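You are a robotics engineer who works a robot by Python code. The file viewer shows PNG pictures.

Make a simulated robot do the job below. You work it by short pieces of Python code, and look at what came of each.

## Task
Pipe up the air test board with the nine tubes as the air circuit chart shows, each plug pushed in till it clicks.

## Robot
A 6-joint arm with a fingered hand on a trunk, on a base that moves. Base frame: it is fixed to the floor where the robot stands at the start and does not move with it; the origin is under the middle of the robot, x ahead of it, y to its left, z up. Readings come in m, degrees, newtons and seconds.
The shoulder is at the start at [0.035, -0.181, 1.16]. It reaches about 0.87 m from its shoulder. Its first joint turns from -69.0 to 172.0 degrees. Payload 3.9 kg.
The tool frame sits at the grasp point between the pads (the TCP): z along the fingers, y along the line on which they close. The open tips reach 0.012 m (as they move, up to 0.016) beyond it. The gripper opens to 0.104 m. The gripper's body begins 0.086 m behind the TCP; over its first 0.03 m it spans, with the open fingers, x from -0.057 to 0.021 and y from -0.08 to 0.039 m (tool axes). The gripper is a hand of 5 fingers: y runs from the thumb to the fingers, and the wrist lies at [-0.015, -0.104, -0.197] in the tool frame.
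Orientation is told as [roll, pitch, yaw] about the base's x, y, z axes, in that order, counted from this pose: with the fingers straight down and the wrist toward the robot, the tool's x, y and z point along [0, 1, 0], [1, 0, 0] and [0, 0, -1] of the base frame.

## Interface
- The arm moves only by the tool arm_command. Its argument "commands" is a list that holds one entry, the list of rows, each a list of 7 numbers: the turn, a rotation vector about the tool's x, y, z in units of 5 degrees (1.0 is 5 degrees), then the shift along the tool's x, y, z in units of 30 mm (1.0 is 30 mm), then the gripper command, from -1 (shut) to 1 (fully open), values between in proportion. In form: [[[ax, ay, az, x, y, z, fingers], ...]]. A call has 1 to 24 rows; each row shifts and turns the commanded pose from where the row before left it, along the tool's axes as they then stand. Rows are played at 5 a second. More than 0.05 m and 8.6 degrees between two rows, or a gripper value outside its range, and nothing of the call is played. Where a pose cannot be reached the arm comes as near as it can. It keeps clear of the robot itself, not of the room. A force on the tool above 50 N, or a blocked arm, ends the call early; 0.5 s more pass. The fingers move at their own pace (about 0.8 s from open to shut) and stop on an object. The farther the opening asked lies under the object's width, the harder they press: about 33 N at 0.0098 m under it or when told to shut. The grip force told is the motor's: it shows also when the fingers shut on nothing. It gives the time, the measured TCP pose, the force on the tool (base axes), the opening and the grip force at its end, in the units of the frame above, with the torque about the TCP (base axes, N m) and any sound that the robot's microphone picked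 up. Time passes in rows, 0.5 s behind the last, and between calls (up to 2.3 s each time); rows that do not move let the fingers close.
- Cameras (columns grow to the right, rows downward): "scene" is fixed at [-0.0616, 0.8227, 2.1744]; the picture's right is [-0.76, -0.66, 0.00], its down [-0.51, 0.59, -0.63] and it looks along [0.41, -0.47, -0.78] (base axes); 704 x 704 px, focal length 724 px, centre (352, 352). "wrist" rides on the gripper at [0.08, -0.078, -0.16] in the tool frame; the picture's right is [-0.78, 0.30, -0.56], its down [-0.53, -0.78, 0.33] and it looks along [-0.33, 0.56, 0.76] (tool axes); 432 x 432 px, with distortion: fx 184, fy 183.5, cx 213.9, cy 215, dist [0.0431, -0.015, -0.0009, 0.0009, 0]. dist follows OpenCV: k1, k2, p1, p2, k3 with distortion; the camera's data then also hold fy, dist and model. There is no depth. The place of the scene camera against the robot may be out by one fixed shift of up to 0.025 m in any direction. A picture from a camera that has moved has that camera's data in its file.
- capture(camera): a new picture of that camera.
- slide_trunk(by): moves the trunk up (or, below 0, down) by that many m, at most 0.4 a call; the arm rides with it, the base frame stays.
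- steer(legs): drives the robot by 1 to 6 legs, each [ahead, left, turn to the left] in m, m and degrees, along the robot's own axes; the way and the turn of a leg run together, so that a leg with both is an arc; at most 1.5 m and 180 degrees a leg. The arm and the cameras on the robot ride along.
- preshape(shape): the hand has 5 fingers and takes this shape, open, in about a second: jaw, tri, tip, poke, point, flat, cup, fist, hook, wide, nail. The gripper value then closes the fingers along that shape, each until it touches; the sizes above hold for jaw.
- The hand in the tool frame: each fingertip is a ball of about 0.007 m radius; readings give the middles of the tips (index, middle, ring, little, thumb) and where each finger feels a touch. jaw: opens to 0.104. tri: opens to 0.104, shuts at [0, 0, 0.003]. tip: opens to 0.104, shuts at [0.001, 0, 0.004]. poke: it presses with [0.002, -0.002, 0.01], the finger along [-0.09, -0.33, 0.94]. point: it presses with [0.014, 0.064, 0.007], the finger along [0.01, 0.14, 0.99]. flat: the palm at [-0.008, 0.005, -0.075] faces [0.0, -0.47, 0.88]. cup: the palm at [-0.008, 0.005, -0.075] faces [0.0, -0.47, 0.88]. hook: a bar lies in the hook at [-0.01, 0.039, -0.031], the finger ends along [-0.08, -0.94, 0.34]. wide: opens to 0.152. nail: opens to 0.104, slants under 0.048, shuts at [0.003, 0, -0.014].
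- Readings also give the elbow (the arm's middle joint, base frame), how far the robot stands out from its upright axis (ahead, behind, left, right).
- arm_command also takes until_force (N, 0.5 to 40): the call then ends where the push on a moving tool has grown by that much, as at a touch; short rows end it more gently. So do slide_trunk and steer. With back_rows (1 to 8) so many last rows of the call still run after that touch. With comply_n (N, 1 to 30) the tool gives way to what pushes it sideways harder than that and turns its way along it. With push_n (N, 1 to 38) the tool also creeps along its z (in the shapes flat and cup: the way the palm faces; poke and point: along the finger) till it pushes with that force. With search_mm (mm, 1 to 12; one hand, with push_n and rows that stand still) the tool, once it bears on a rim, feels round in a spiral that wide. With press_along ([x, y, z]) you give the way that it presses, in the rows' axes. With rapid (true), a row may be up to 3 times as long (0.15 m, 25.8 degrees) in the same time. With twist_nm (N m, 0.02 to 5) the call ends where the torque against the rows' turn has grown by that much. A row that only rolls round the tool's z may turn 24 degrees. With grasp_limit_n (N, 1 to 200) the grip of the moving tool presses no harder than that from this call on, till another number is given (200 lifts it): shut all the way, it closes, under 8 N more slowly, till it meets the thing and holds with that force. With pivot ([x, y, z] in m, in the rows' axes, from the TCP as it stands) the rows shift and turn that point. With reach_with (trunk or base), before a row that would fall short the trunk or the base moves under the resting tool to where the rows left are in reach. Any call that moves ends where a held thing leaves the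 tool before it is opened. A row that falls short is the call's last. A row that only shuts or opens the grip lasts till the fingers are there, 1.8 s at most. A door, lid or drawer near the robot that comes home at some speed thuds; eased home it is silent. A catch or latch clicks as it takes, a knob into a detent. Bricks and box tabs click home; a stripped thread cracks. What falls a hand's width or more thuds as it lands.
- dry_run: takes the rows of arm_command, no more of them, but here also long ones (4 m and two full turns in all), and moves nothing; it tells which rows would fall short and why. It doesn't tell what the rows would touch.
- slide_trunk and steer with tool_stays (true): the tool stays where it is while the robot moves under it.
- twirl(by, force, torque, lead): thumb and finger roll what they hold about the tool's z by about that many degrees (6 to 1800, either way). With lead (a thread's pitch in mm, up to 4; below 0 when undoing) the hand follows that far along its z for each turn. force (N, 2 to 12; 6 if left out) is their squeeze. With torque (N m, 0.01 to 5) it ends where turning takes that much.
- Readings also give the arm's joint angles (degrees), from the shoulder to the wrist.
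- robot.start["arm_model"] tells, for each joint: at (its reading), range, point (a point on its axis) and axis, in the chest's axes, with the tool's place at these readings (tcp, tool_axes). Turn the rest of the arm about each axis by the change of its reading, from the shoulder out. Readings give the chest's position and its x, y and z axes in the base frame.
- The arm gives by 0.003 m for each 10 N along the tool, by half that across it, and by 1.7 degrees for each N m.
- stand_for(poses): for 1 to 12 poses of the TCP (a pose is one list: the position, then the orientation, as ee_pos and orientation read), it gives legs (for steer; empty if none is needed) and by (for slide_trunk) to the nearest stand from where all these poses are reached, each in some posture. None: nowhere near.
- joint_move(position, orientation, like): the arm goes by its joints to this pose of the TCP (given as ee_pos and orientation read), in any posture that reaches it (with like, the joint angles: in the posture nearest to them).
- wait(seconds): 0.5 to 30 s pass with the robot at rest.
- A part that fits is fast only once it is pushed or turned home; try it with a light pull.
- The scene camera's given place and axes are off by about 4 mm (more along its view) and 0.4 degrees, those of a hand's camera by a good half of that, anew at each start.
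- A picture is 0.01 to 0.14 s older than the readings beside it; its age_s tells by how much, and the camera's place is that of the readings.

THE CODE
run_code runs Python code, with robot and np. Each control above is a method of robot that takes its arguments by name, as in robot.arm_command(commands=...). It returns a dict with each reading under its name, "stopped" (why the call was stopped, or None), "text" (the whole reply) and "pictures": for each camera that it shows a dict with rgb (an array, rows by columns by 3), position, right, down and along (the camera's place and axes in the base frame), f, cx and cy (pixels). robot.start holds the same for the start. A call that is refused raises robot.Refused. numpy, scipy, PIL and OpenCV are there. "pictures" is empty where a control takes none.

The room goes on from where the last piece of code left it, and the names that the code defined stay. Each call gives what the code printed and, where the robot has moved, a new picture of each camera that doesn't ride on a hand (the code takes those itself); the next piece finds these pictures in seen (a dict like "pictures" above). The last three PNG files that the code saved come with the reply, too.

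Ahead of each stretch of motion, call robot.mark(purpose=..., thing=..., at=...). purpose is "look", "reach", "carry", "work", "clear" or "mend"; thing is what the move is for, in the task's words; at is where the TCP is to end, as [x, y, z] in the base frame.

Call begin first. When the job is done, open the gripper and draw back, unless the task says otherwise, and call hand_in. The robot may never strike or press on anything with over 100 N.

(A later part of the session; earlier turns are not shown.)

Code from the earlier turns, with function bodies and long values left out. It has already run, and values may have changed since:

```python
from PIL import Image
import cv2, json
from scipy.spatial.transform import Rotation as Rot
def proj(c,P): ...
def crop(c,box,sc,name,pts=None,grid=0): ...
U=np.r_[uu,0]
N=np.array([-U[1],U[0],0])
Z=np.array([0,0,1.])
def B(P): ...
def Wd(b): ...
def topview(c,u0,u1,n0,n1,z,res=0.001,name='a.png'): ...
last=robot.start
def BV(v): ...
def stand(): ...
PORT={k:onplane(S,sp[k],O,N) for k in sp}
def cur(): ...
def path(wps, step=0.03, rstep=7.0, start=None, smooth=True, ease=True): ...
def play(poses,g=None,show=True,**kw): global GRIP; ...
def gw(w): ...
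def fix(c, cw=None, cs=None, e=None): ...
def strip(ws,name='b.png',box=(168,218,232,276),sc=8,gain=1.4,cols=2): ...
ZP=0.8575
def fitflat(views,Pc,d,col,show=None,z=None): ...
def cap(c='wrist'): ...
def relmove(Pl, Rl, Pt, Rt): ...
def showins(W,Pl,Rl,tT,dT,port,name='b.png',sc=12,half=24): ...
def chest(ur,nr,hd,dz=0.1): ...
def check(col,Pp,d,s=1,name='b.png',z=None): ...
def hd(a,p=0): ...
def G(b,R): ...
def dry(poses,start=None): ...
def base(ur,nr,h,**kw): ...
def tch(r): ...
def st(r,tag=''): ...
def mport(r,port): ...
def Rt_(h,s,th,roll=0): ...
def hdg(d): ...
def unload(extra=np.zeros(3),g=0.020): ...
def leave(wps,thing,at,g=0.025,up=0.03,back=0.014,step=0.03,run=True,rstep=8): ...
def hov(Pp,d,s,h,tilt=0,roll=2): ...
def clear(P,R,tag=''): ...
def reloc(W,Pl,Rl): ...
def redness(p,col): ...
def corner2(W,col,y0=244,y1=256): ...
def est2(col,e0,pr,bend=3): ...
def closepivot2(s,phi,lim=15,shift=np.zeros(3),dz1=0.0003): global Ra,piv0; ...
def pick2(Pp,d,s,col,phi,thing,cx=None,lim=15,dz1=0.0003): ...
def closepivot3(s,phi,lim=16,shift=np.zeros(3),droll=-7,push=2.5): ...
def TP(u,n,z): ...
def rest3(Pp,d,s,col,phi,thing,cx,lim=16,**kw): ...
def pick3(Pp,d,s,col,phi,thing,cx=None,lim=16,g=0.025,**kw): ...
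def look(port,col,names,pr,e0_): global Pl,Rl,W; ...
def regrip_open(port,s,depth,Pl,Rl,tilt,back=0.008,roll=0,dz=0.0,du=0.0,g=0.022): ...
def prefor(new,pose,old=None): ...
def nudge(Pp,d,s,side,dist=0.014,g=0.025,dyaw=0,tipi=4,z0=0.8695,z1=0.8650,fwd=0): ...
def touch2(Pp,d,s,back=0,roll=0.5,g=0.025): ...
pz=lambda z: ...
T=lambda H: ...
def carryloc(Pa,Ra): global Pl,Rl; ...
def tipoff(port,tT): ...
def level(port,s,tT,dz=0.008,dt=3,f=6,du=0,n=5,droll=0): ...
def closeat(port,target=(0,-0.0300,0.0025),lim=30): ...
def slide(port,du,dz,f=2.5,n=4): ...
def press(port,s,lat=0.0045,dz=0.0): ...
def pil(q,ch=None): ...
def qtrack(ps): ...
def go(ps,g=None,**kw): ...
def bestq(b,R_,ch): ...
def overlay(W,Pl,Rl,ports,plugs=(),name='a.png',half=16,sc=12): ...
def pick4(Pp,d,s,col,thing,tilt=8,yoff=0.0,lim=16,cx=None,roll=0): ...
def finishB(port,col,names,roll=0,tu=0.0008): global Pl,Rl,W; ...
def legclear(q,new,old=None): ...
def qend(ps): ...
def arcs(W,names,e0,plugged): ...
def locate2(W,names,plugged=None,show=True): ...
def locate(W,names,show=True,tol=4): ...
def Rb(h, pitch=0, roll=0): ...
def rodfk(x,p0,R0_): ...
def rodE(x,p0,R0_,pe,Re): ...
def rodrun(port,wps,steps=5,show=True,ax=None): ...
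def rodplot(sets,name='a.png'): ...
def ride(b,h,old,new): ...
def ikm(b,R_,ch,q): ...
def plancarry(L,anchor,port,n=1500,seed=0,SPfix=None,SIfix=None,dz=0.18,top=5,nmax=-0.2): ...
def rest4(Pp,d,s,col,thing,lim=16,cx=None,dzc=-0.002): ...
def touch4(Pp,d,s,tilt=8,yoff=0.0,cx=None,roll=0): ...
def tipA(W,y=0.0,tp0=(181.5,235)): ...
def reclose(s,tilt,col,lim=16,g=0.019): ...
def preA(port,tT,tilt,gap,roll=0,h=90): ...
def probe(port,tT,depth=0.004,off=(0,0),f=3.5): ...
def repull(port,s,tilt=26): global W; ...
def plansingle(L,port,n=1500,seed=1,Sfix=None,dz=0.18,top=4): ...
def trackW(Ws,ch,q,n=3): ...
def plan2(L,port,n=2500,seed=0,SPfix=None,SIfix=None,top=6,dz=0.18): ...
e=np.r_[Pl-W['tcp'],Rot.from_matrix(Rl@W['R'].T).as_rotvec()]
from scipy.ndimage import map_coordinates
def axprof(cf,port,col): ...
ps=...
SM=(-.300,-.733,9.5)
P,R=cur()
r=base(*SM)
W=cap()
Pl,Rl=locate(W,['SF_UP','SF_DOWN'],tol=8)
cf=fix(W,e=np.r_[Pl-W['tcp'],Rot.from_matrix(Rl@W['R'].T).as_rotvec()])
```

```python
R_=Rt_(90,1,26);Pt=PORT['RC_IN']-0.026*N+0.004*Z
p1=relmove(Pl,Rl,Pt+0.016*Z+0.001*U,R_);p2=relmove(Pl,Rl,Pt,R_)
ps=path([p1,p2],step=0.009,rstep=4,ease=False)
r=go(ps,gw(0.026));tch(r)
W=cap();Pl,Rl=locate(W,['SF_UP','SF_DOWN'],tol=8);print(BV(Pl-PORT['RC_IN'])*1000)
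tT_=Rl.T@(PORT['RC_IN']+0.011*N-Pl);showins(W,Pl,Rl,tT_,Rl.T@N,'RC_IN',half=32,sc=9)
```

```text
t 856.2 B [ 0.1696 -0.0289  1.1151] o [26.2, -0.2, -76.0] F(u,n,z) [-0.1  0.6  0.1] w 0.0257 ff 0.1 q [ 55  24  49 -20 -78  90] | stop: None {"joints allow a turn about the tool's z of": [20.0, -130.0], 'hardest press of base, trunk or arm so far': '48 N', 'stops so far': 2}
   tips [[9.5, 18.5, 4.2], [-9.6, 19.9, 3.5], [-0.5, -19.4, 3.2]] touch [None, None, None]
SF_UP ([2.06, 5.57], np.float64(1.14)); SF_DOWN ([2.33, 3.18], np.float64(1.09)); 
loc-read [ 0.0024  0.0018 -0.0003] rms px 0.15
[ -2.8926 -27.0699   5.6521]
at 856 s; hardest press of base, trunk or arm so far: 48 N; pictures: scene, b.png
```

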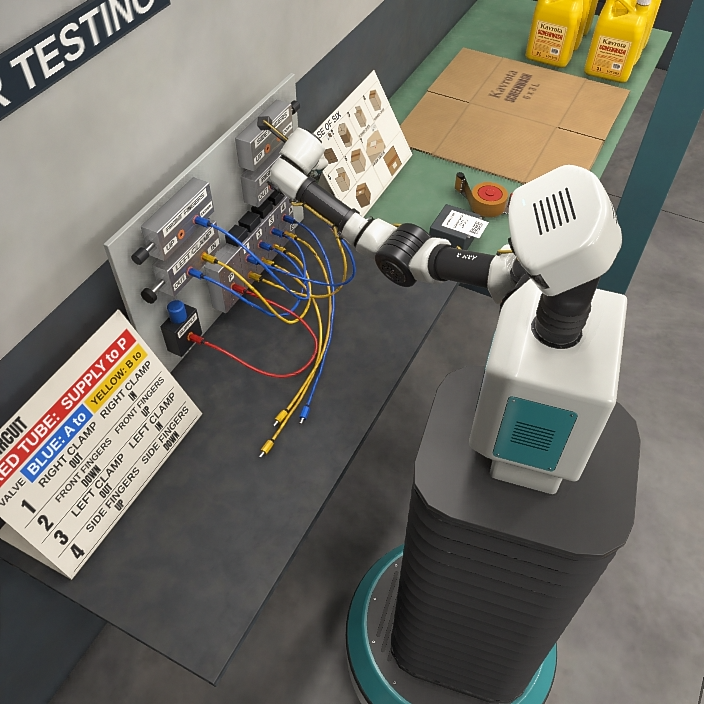

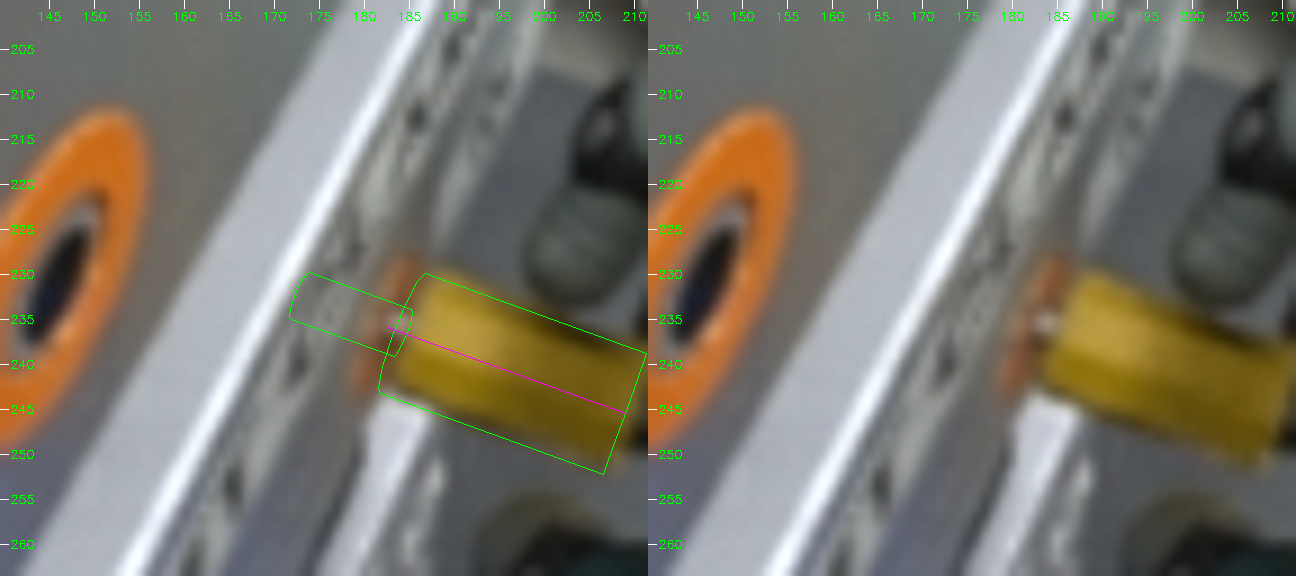

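```python
r=closeat('RC_IN',(0,-0.0252,0.0028))
W1=cap()
r=press('RC_IN',1,dz=-0.001)
W2=cap();strip([W1,W2],box=(168,218,232,276))
```

```text
close z 1.1119 w 8.6 ff 30.2 F [-2.4 -4.7  0.6]  
   tips [[3.4, 13.6, 3.7], [-9.7, 6.3, 0.5], [1.9, -10.1, 1.2]] touch [[-0.2, -3.6, -1.1], [3.4, -1.4, 1.3], [0.5, 4.8, -0.1]]
   tcp-port [ -2.8 -29.1   2.8] M_port [0.03 0.01 0.02] o [26.0, -0.2, -76.3] t 858.3 heard None
home z 1.1091 w 7.3 ff 30.4 F [ -0.8 -24.3  -0.1]  
   tips [[1.4, 12.3, 4.3], [-9.6, 3.8, -0.2], [1.9, -10.1, 1.2]] touch [[0.6, -3.0, -3.2], [3.0, 0.1, 1.1], [1.5, 5.1, -0.2]]
   tcp-port [ -3.1 -25.9  -0. ] M_port [-0.04  0.02  0.08] o [25.2, -0.1, -76.6] t 860.4 heard None
   du,dz 2.5 1.2
square z 1.1090 w 7.1 ff 30.0 F [ -3.1 -26.1   0.3]  
   tips [[1.4, 12.3, 4.3], [-9.1, 3.4, -0.2], [1.9, -10.1, 1.2]] touch [[0.6, -2.6, -3.5], [2.9, -0.9, 1.3], [1.1, 3.5, -0.9]]
   tcp-port [ -2.7 -25.8  -0.1] M_port [-0.01  0.01  0.03] o [25.2, -0.1, -76.5] t 862.0 heard None
at 862 s; hardest press of base, trunk or arm so far: 48 N; pictures: scene, b.png
```

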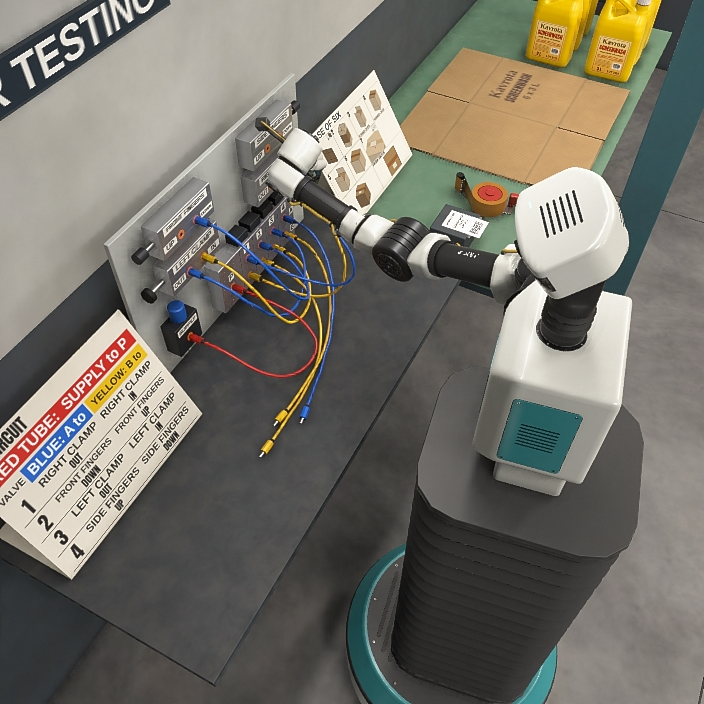

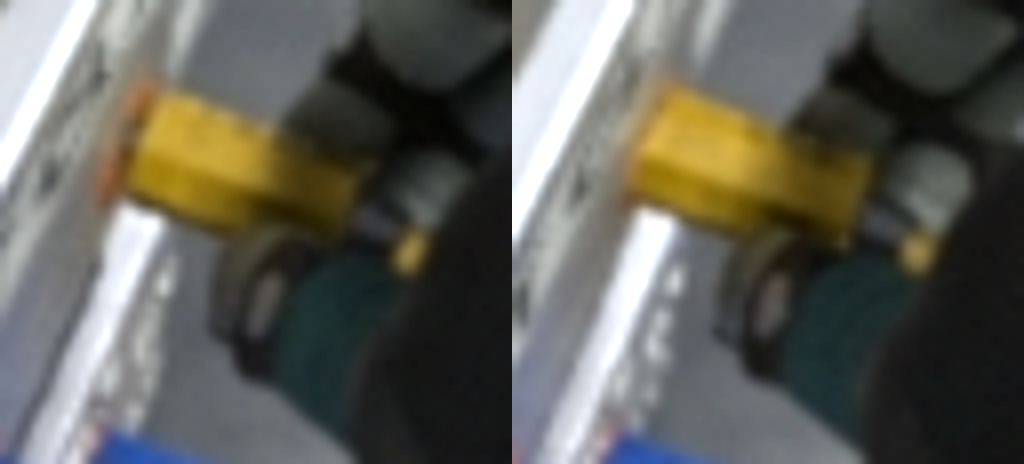

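```python
r=unload(g=0.022)
W=cap();Pl,Rl=locate(W,['SF_UP','SF_DOWN'],tol=8);print(BV(Pl-PORT['RC_IN'])*1000)
cf=fix(W,e=np.r_[Pl-W['tcp'],Rot.from_matrix(Rl@W['R'].T).as_rotvec()]);print('OUT',axprof(cf,'RC_OUT','b'),'IN',axprof(cf,'RC_IN','y'))
overlay(W,Pl,Rl,['RC_OUT','RC_IN'],['RC_OUT','RC_IN'],name='b.png',half=30,sc=10)
```

```text
open z 1.1108 w 22.9 ff 0.1 F [-0.9  0.6 -0.4]  
   tips [[7.7, 18.0, 3.1], [-9.1, 20.1, 3.4], [0.6, -19.1, 2.5]] touch [None, None, None]
SF_UP ([3.22, 2.54], np.float64(1.11)); SF_DOWN ([3.04, 1.04], np.float64(1.12)); 
loc-read [0.0014 0.0032 0.0004] rms px 0.08
[ -3.3519 -25.8007   2.0889]
OUT (np.float64(-2.0), np.float64(-29.0)) IN (np.float64(1.0), np.float64(-27.0))
at 864 s; hardest press of base, trunk or arm so far: 48 N; pictures: scene, b.png
```

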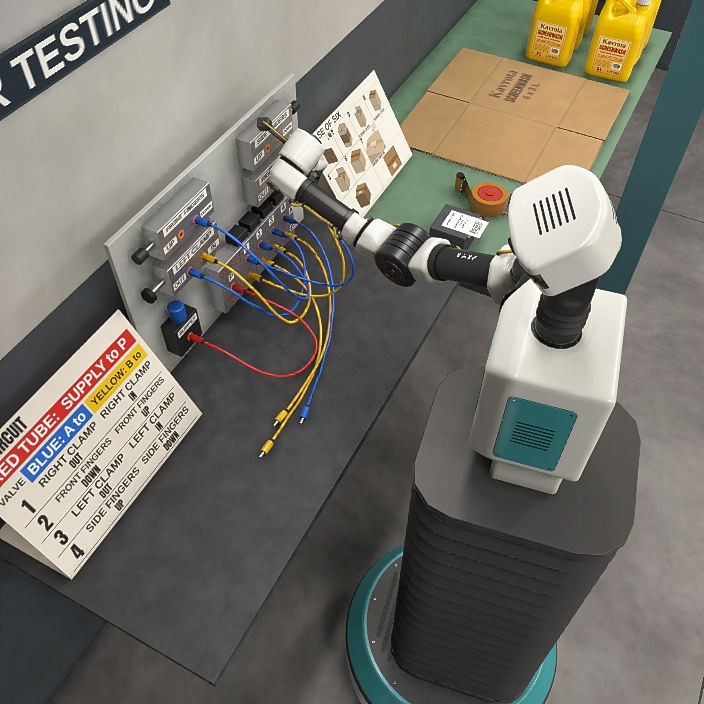

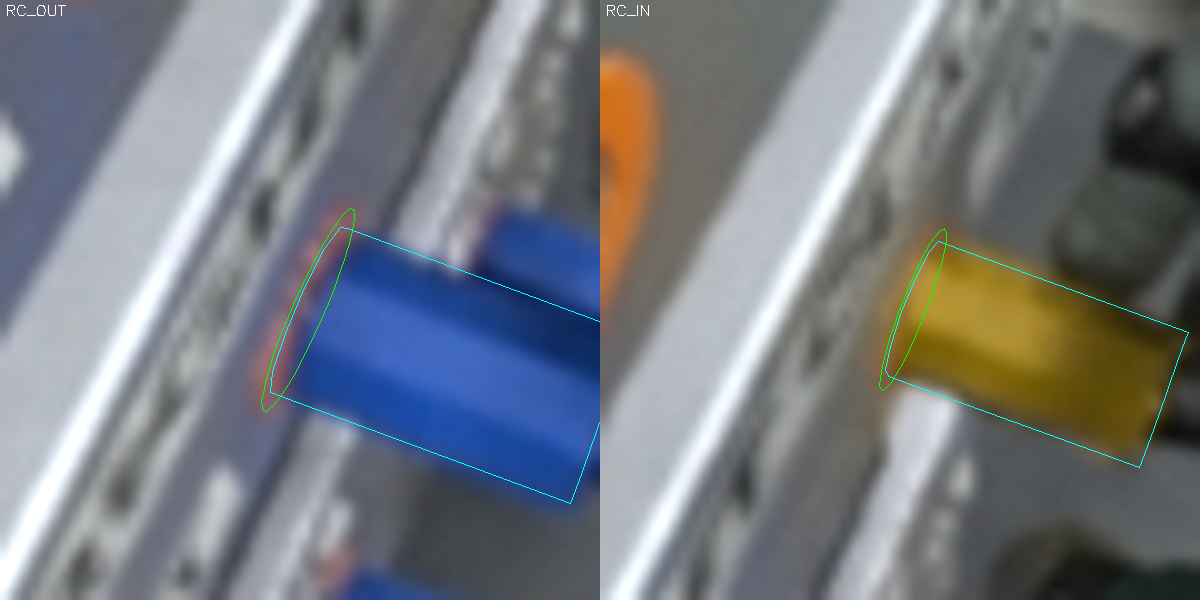

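```python
r=closeat('RC_IN',(0,-0.0195,0.0035))
W1=cap()
P,R=cur();F=BV(np.array(r['wrist_force']))
ps=[(P-N*x,R) for x in (0.003,0.006,0.009,0.011)]
r=play(ps,-1,until_force=8,show=False);st(r,'pull');mport(r,'RC_IN')
W2=cap();strip([W1,W2],box=(168,218,232,276))
```

```text
close z 1.1133 w 8.3 ff 29.7 F [ 0.  -1.1  0. ]  
   tips [[8.8, 11.9, 4.3], [-9.5, 10.6, 4.1], [-0.2, -11.8, 2.3]] touch [[0.2, -4.2, -0.2], [1.8, -3.5, -2.9], [0.4, 5.1, -0.7]]
   tcp-port [ -2.1 -22.9   4.2] M_port [ 0.05  0.   -0.11] o [26.0, 0.1, -76.3] t 865.7 heard None
pull z 1.1133 w 8.6 ff 29.9 F [-1.3  5.4 -0.1] stopped in row 4: the force on the tool changed by 
   tips [[7.1, 12.9, 3.5], [-6.7, 10.7, 4.5], [2.4, -11.3, 1.9]] touch [[-0.3, -3.4, 0.5], [0.4, -2.8, -2.3], [-0.6, 4.9, -0.8]]
   tcp-port [ -3.3 -23.5   4.2] M_port [ 0.06 -0.02 -0.01] o [26.5, 0.2, -75.9] t 867.0 heard None
at 867 s; hardest press of base, trunk or arm so far: 48 N; pictures: scene, b.png
```

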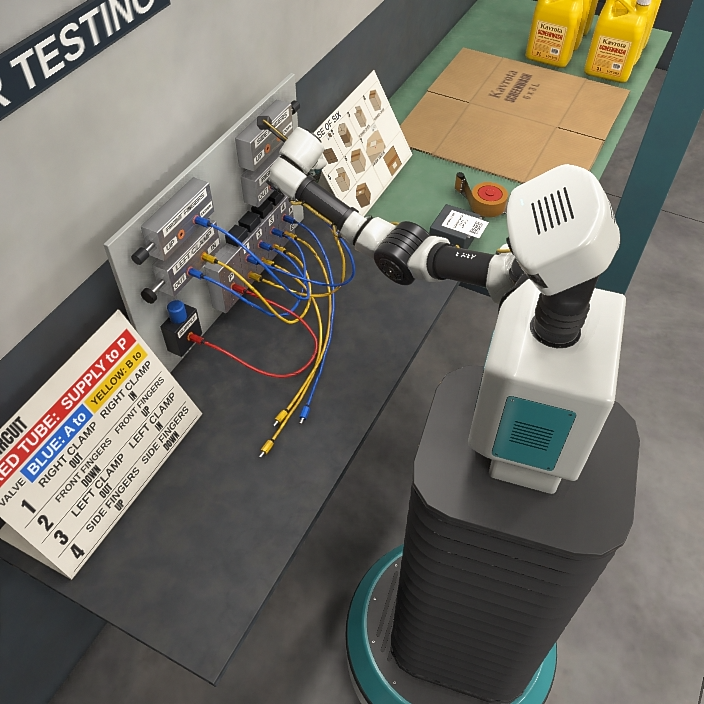

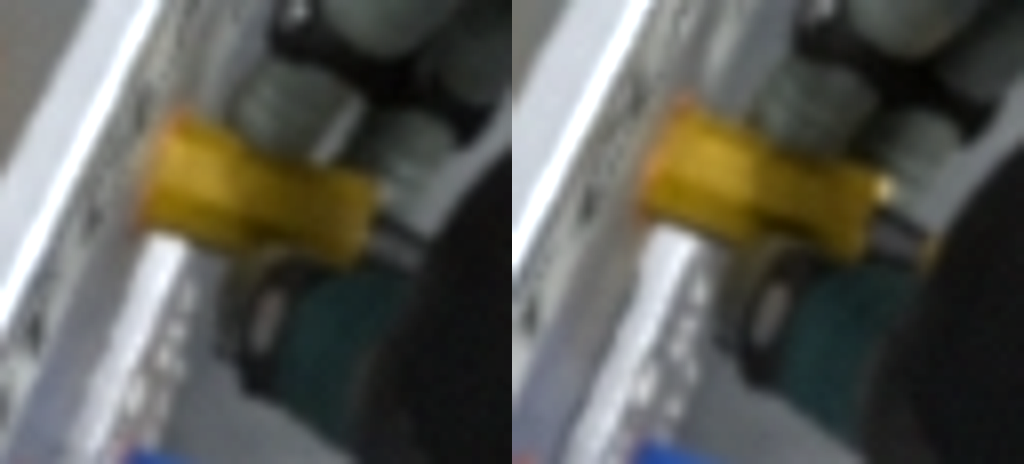

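```python
W=cap();Pl,Rl=locate(W,['SF_UP','SF_DOWN'],tol=8)
cf=fix(W,e=np.r_[Pl-W['tcp'],Rot.from_matrix(Rl@W['R'].T).as_rotvec()])
COL={'RC_OUT':'b','RC_IN':'y','1A':'b','2A':'b','3A':'b','4A':'b','1B':'y','2B':'y','3B':'y','4B':'y','LC_OUT':'b','LC_IN':'y','FF_DOWN':'b','FF_UP':'y','SF_UP':'b','SF_DOWN':'y'}
for k in ['RC_OUT','RC_IN','1A','2A','3A','4A']:
    try: print(k,axprof(cf,k,COL[k]),np.round(proj(cf,PORT[k])[0]))
    except Exception as e: print(k,'x')
crop(W,(125,230,215,400),8,'a.png',grid=10)
```

```text
SF_UP ([0.65, 3.49], np.float64(1.19)); SF_DOWN ([1.81, 0.58], np.float64(1.15)); 
loc-read [ 0.0022  0.0015 -0.0008] rms px 0.24
RC_OUT (np.float64(-2.0), np.float64(-29.0)) [165. 284.]
RC_IN (np.float64(1.0), np.float64(-27.5)) [186. 238.]
1A (np.float64(2.0), np.float64(-13.0)) [120. 426.]
2A (np.float64(-1.5), np.float64(-28.5)) [146. 363.]
3A (np.float64(-2.5), np.float64(-29.5)) [166. 315.]
4A (np.float64(-2.5), np.float64(-29.0)) [182. 277.]
at 867 s; hardest press of base, trunk or arm so far: 48 N; pictures: a.png
```

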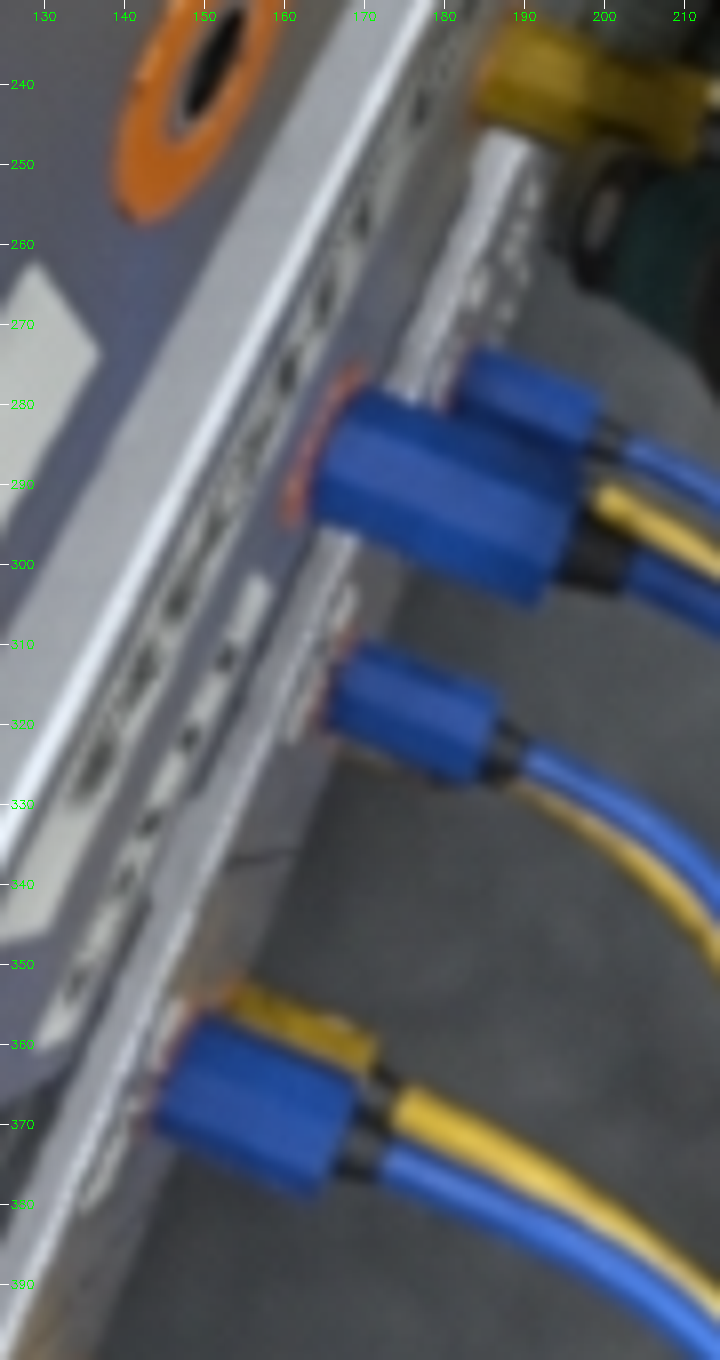

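```python
r=last;P,R=cur();F=BV(np.array(r['wrist_force']));v=(U*F[0]*0.0008+N*F[1]*0.00052+Z*F[2]*0.0005)
robot.mark(purpose='clear',thing='yellow tube plug at RIGHT CLAMP IN',at=(P-0.016*N+0.034*Z).tolist())
ps=[(P+v,R),(P+v+0.002*Z,R),(P+v+0.014*Z-0.004*N,R),(P+v+0.034*Z-0.016*N,R)]
r=go(ps,gw(0.024));tch(r)
W=cap();Pl,Rl=locate(W,['SF_UP','SF_DOWN'],tol=8)
cf=fix(W,e=np.r_[Pl-W['tcp'],Rot.from_matrix(Rl@W['R'].T).as_rotvec()])
def rect(cf,port,sc=12):
    o=cf['position'];v=o-PORT[port];v-=N*(v@N);v/=np.linalg.norm(v);w=np.cross(N,v)
    ns=np.arange(0.006,-0.046,-0.001/sc);ws_=np.arange(-.012,.012,.001/sc);NN,WW=np.meshgrid(ns,ws_)
    X=PORT[port]+NN[...,None]*N+WW[...,None]*w;uv=proj(cf,X.reshape(-1,3)).reshape(NN.shape+(2,)).astype(np.float32)
    a=cv2.remap(cf['rgb'],uv[...,0],uv[...,1],cv2.INTER_CUBIC);a=np.clip(a*1.25,0,255).astype(np.uint8)
    for x in (0,28,36): cv2.line(a,((6+x)*sc,0),((6+x)*sc,24),(0,255,0),1);cv2.line(a,((6+x)*sc,a.shape[0]-24),((6+x)*sc,a.shape[0]),(0,255,0),1)
    cv2.putText(a,port,(5,15),0,.5,(255,255,255),1);return a
def rects(cf,ports,name='b.png',cols=2):
    ims=[rect(cf,k) for k in ports]
    while len(ims)%cols: ims.append(ims[0]*0)
    Image.fromarray(np.vstack([np.hstack(ims[i:i+cols]) for i in range(0,len(ims),cols)])).save(name)
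rects(cf,['RC_OUT','4A','RC_IN','4B','3A','3B','2A','2B'])
for k in ['RC_OUT','RC_IN','2A','3A','4A','2B','3B','4B']:
    try: print(k,axprof(cf,k,COL[k]),np.round(proj(cf,PORT[k])[0]))
    except Exception as e: print(k,'x')
```

```text
t 868.8 B [ 0.1729 -0.039   1.1487] o [26.1, 0.1, -76.4] F(u,n,z) [-1.3 -0.1  0.6] w 0.0264 ff 0.0 q [ 56  26  54 -19 -84  88] | stop: None {"joints allow a turn about the tool's z of": [30.0, -140.0], 'hardest press of base, trunk or arm so far': '48 N', 'stops so far': 2}
   tips [[8.2, 19.5, 4.7], [-8.6, 18.4, 4.0], [0.5, -19.4, 3.1]] touch [None, None, None]
SF_UP ([2.04, 1.71], np.float64(1.11)); SF_DOWN ([2.05, 1.01], np.float64(1.14)); 
loc-read [ 0.0009  0.0024 -0.0005] rms px 0.2
RC_OUT (np.float64(-2.0), np.float64(-28.5)) [154. 287.]
RC_IN (np.float64(0.0), np.float64(-28.0)) [174. 247.]
2A (np.float64(-1.5), np.float64(-28.5)) [139. 357.]
3A (np.float64(-2.5), np.float64(-29.5)) [158. 314.]
4A (np.float64(-3.0), np.float64(-29.0)) [173. 279.]
2B (np.float64(-25.5), np.float64(-33.5)) [145. 353.]
3B (np.float64(-28.5), np.float64(-33.5)) [161. 317.]
4B (np.float64(0.5), np.float64(-33.5)) [173. 286.]
at 869 s; hardest press of base, trunk or arm so far: 48 N; pictures: scene, b.png
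```

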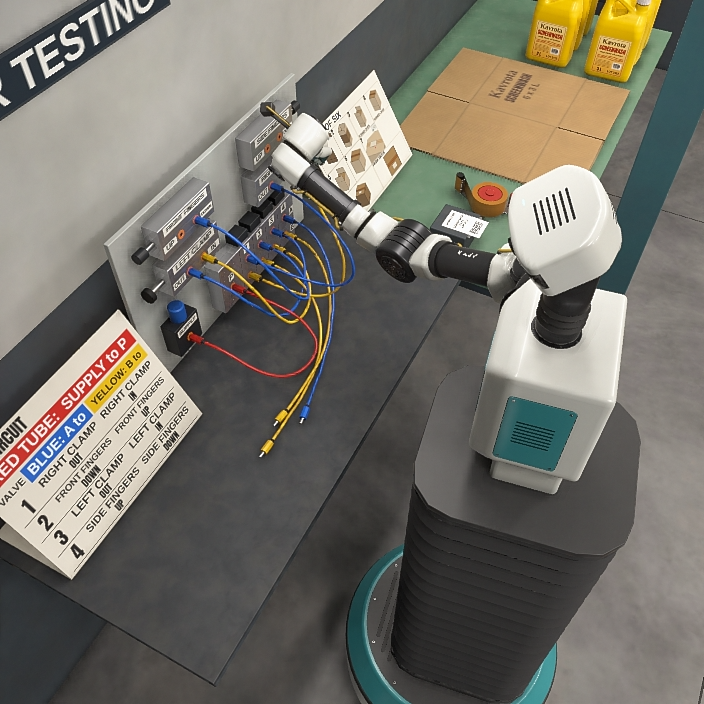

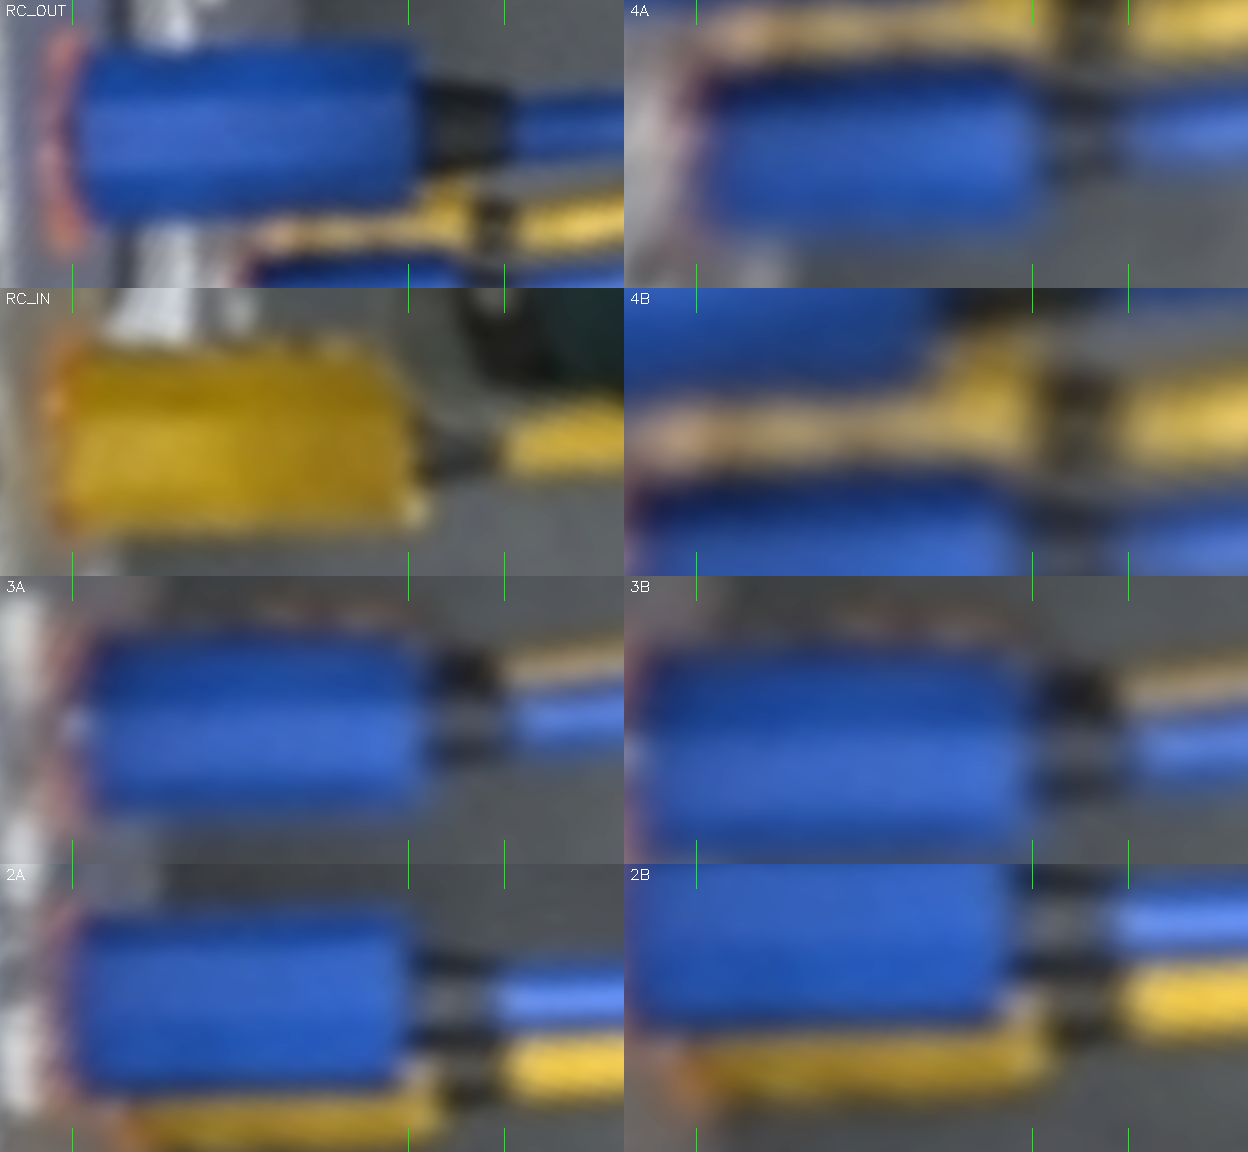

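```python
_leave0=leave
def leave(*a,**k):
    r=_leave0(*a,**k)
    if r is None and k.get('run',True): raise RuntimeError('leave not run')
    return r
_base0=base
def base(ur,nr,h,holding=False,**kw):
    assert holding or last['finger_force']<2,'fingers are shut on something'
    assert min(legclear(np.array(last['joint angles'],float),(ur,nr,h)))>0.12
    return _base0(ur,nr,h,**kw)
NEW=(-.455,-.79,6.0);Pp=Wd([-.247,-.291,ZP]);d=hd(192)
wps=[G((.125,-.14,1.17),Rt_(122,1,28))]
ps=path(wps,step=0.03,rstep=8);tr=qtrack(ps);print([t[2] for t in tr],tr[-1],legclear(qend(ps),NEW))
b,hh=ride((.125,-.14,1.17),122,stand(),np.array(NEW));print(b,hh)
print(trackW([(*b,hh,28),(-.08,-.275,1.10,150,24),(-.20,-.295,.98,180,14),(-.247,-.291,.875,192,6)],chest(*NEW,.18),qend(ps))[2])
robot.mark(purpose='reach',thing='blue tube plug (from 4A)',at=(Pp+0.005*Z).tolist())
r=go(ps,gw(0.023));assert not r['stopped']
r=base(*NEW)
W1=cap();Image.fromarray(W1['rgb']).resize((864,864),Image.BICUBIC).save('a.png')
```

```text
[29, 26, 23, 23, 24, 27] ([23, 53, 105, 27, -88, 82], np.float64(0.0), 27, 0.269) [0.275, 0.286, 0.303, 0.324, 0.349]
(np.float64(0.007), np.float64(-0.223), 1.17) 118.46773357808802
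[np.float64(14.355676527268585)]
t 871.0 B [ 0.1255 -0.1419  1.1721] o [28.0, -0.1, -44.2] F(u,n,z) [-0.5  0.4  0.4] w 0.0213 ff 0.0 q [ 23  52 105  25 -89  82] | stop: None {"joints allow a turn about the tool's z of": [40.0, -20.0], 'hardest press of base, trunk or arm so far': '48 N', 'stops so far': 2}
t 873.0 B [ 0.0057 -0.2246  1.1735] o [28.0, -0.2, -48.0] F(u,n,z) [0.6 0.5 0.4] w 0.0213 ff 0.0 q [ 24  52 105  25 -89  81] | stop: None {'hardest press of base, trunk or arm so far': '48 N', 'stops so far': 2}
stand [-0.4525 -0.7872  5.7323]
at 873 s; hardest press of base, trunk or arm so far: 48 N; pictures: scene, a.png
```

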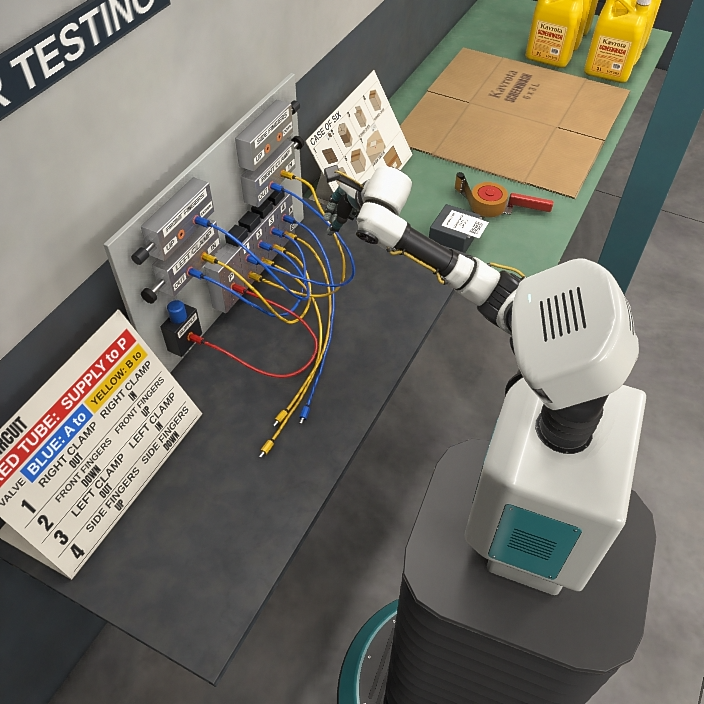

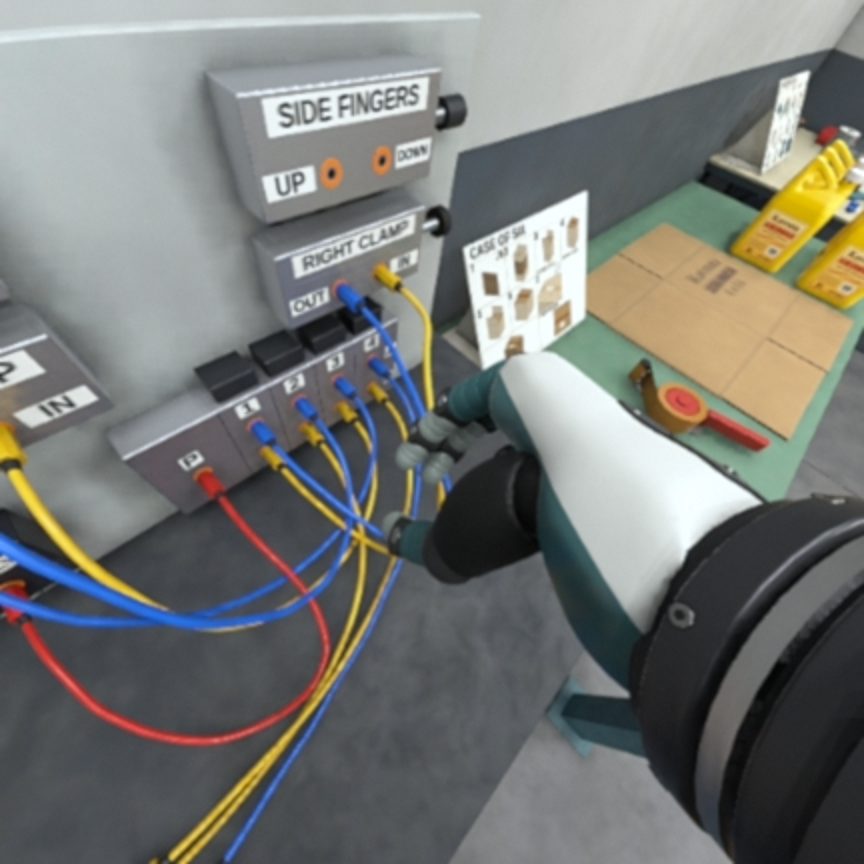

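```python
def pickpath(cands,step=0.03,rstep=8,start=None):
    out=[]
    for c in cands:
        wps=[w if len(w)==2 else G(w[:3],Rt_(w[3],1,w[4])) for w in c];ps=path(wps,step=step,rstep=rstep) if start is None else path(wps,step=step,rstep=rstep,start=start)
        tr=qtrack(ps);q=np.array([t[0] for t in tr]);m=min(t[2] for t in tr) if max(t[1] for t in tr)<1 else -99
        out.append((m,min(t[3] for t in tr),int(np.abs(np.diff(q,axis=0)).max()),c,ps))
    out.sort(key=lambda o:-(min(o[0],18)-0.3*max(o[2]-9,0)))
    for o in out[:3]: print(o[:3],[w for w in o[3] if len(w)>2],len(o[4]))
    return out[0]
import itertools
end=hov(Pp,d,1,0.075,10,0)
o=pickpath([[(-.09,n1,z1,h1,t1),(-.20,-.29,1.0,h2,16),end] for n1,z1,h1,t1,h2 in itertools.product((-.255,-.27),(1.09,1.12),(148,158,168),(18,26),(182,))])
assert o[0]>=8
r=go(o[4],gw(0.022));W2=cap();Pp,d=fitflat([W2],Pp,d,'b',show='b.png');print(B(Pp),hdg(d))
crop(W2,(120,160,280,320),6,'a.png')
```

```text
(28, 0.337, 8) [(-0.09, -0.255, 1.09, 148, 18), (-0.2, -0.29, 1.0, 182, 16)] 13
(28, 0.319, 8) [(-0.09, -0.255, 1.09, 158, 18), (-0.2, -0.29, 1.0, 182, 16)] 14
(20, 0.288, 8) [(-0.09, -0.255, 1.09, 158, 26), (-0.2, -0.29, 1.0, 182, 16)] 14
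t 876.2 B [-0.2454 -0.291   0.9366] o [9.9, 0.0, 26.1] F(u,n,z) [-0.1 -0.2 -0.4] w 0.0214 ff 0.1 q [  8  16 109  26 -78   4] | stop: None {"joints allow a turn about the tool's z of": [110.0, -90.0], 'hardest press of base, trunk or arm so far': '48 N', 'stops so far': 2}
[-0.2489 -0.2906  0.8575] -170.78641517632846
at 876 s; hardest press of base, trunk or arm so far: 48 N; pictures: scene, b.png, a.png
```

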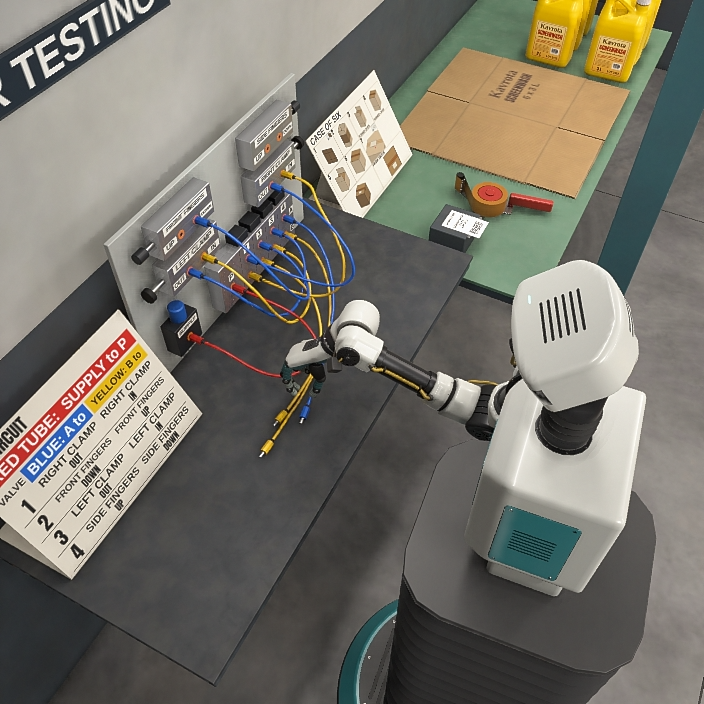

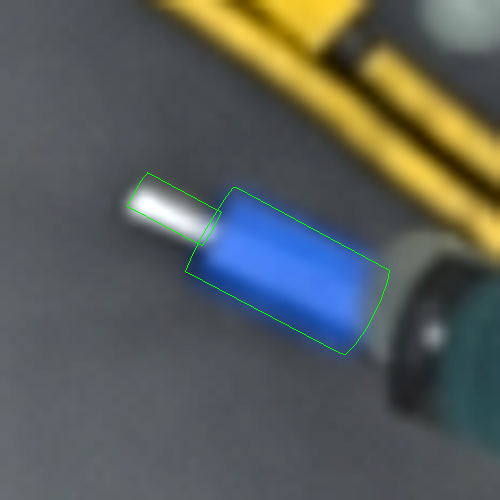

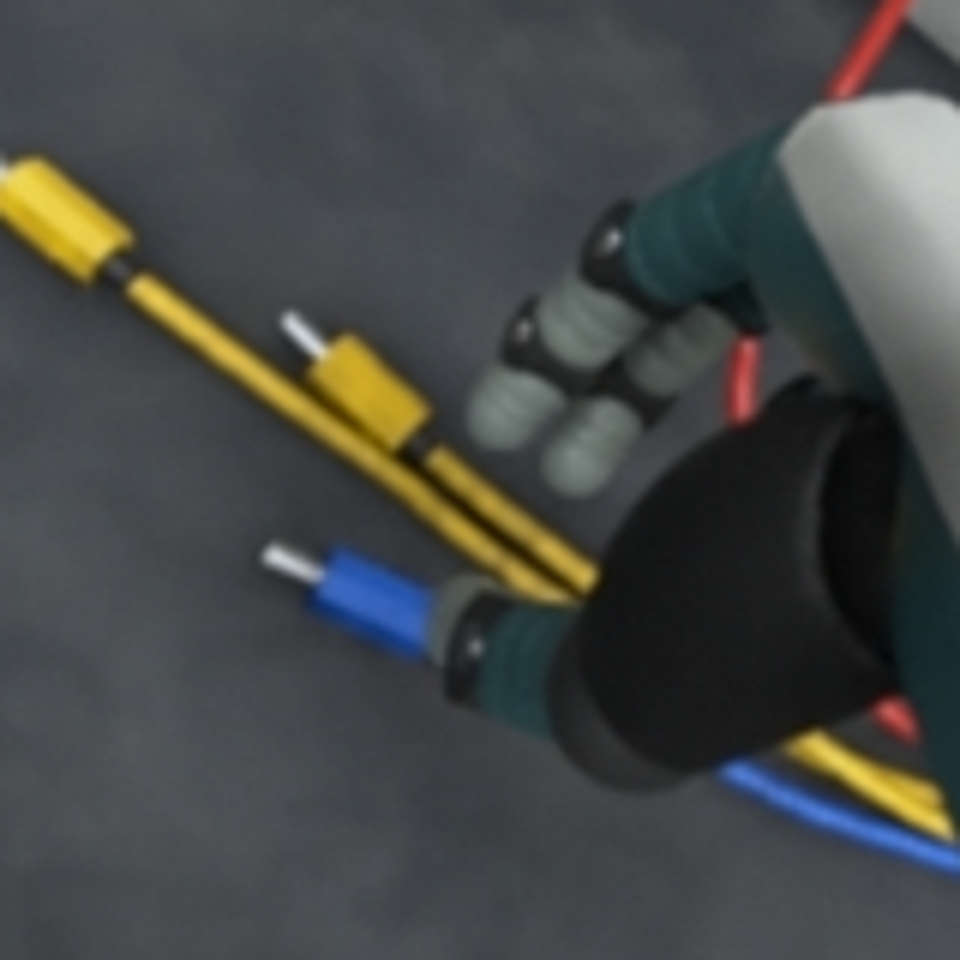

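```python
side=np.cross(Z,d)  # toward the thumb
r=go(path([hov(Pp+0.0012*side,d,1,0.016,6,0)],step=0.02,rstep=6),gw(0.022))
W,Pp,d=check('b',Pp,d,1);print(B(Pp),hdg(d),BV(side));tch(r)
topview(fix(W),-0.30,-0.20,-0.325,-0.235,0.853,res=0.00012,name='a.png')
```

```text
t 877.2 B [-0.2484 -0.2919  0.8772] o [6.4, 0.1, 23.0] F(u,n,z) [0.5 0.6 0.3] w 0.0214 ff 0.0 q [  5  10 101  17 -70   1] | stop: None {"joints allow a turn about the tool's z of": [130.0, -120.0], 'hardest press of base, trunk or arm so far': '48 N', 'stops so far': 2}
   plug vs pinch: fwd -0.0041 y 0.0014 up -0.0168 yaw -5.7
[-0.2464 -0.2909  0.8575] -165.00217327212553 [ 0.1601 -0.9871  0.    ]
   tips [[8.0, 17.6, 3.5], [-8.7, 17.8, 3.9], [0.5, -19.0, 3.4]] touch [None, None, None]
at 877 s; hardest press of base, trunk or arm so far: 48 N; pictures: scene, b.png, a.png
```

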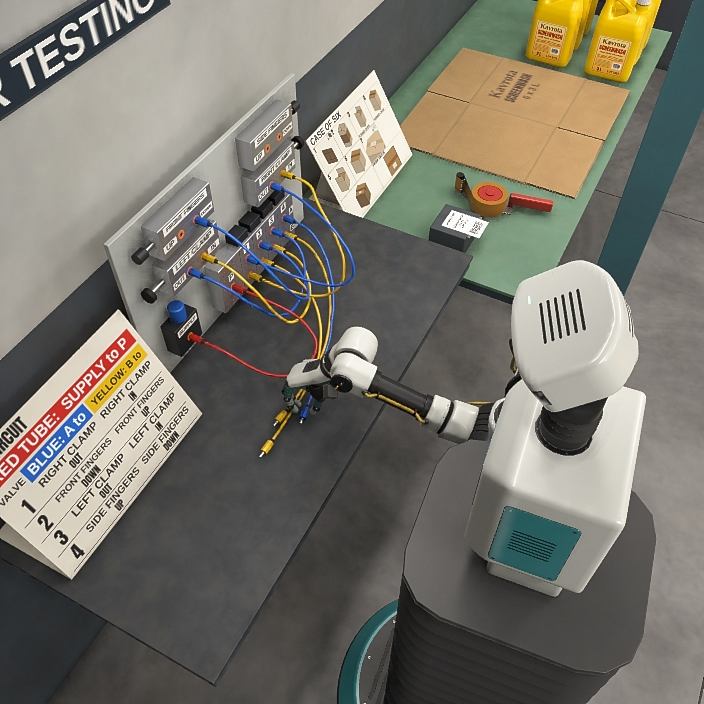

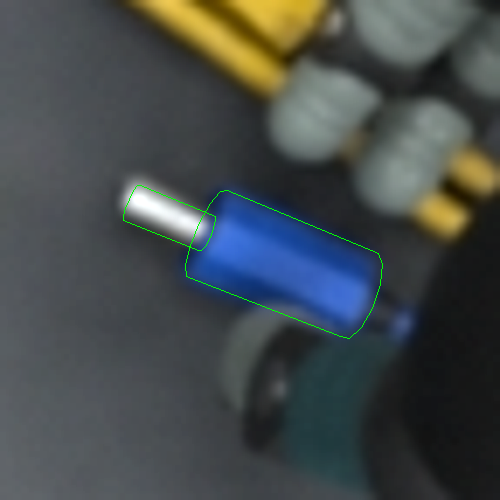

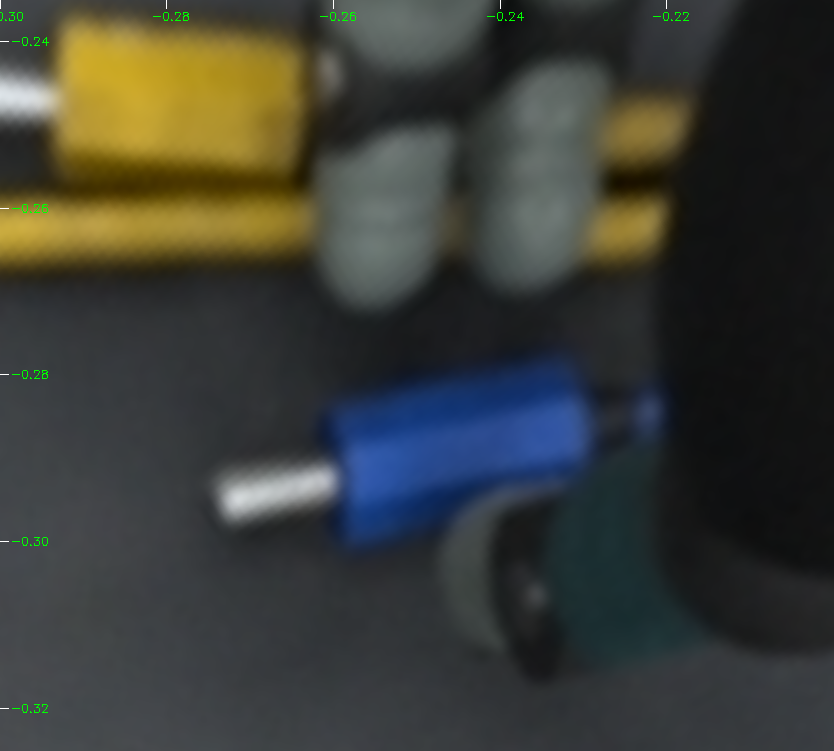

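```python
d=hd(194)
touch4(Pp,d,1,tilt=5.5,yoff=-0.0012)
ws=rest4(Pp,d,1,'b','blue tube plug (from 4A)',cx=-0.0005)
tp,an=tipA(ws[-1],-0.003)
```

```text
touch z 0.8632 w 21.3 ff 0.1 F [-0.3 -0.4  0.8] stopped in row 4: the force on the tool changed by 
   tips [[8.0, 17.6, 3.5], [-8.7, 17.8, 3.9], [0.5, -19.0, 3.4]] touch [None, [-4.2, -2.4, 8.0], None]
   in hand c [0.9 0.4 5.6] theta 5.2 yaw 1.7 world pitch -0.0
close z 0.8624 w 12.9 ff 5.1 F [ 0.3 -0.8  3.3]  
   tips [[8.8, 11.7, 3.5], [-8.8, 12.4, 2.6], [-0.8, -15.1, 3.2]] touch [[0.5, -4.4, 0.9], [-2.4, -4.2, 4.3], [-0.8, 4.7, 3.6]]
firm z 0.8666 w 9.8 ff 15.4 F [-0.6 -0.6 -0.7]  
   tips [[9.1, 10.8, 4.8], [-8.8, 12.4, 2.6], [-0.5, -12.4, 3.2]] touch [[-0.3, -3.6, -0.6], [0.5, -5.4, -1.1], [0.2, 4.1, 1.2]]
   stem [180.06 235.86] 26.0 [27.1 -3.   7.1]
at 881 s; hardest press of base, trunk or arm so far: 48 N; pictures: scene, a.png, b.png
```

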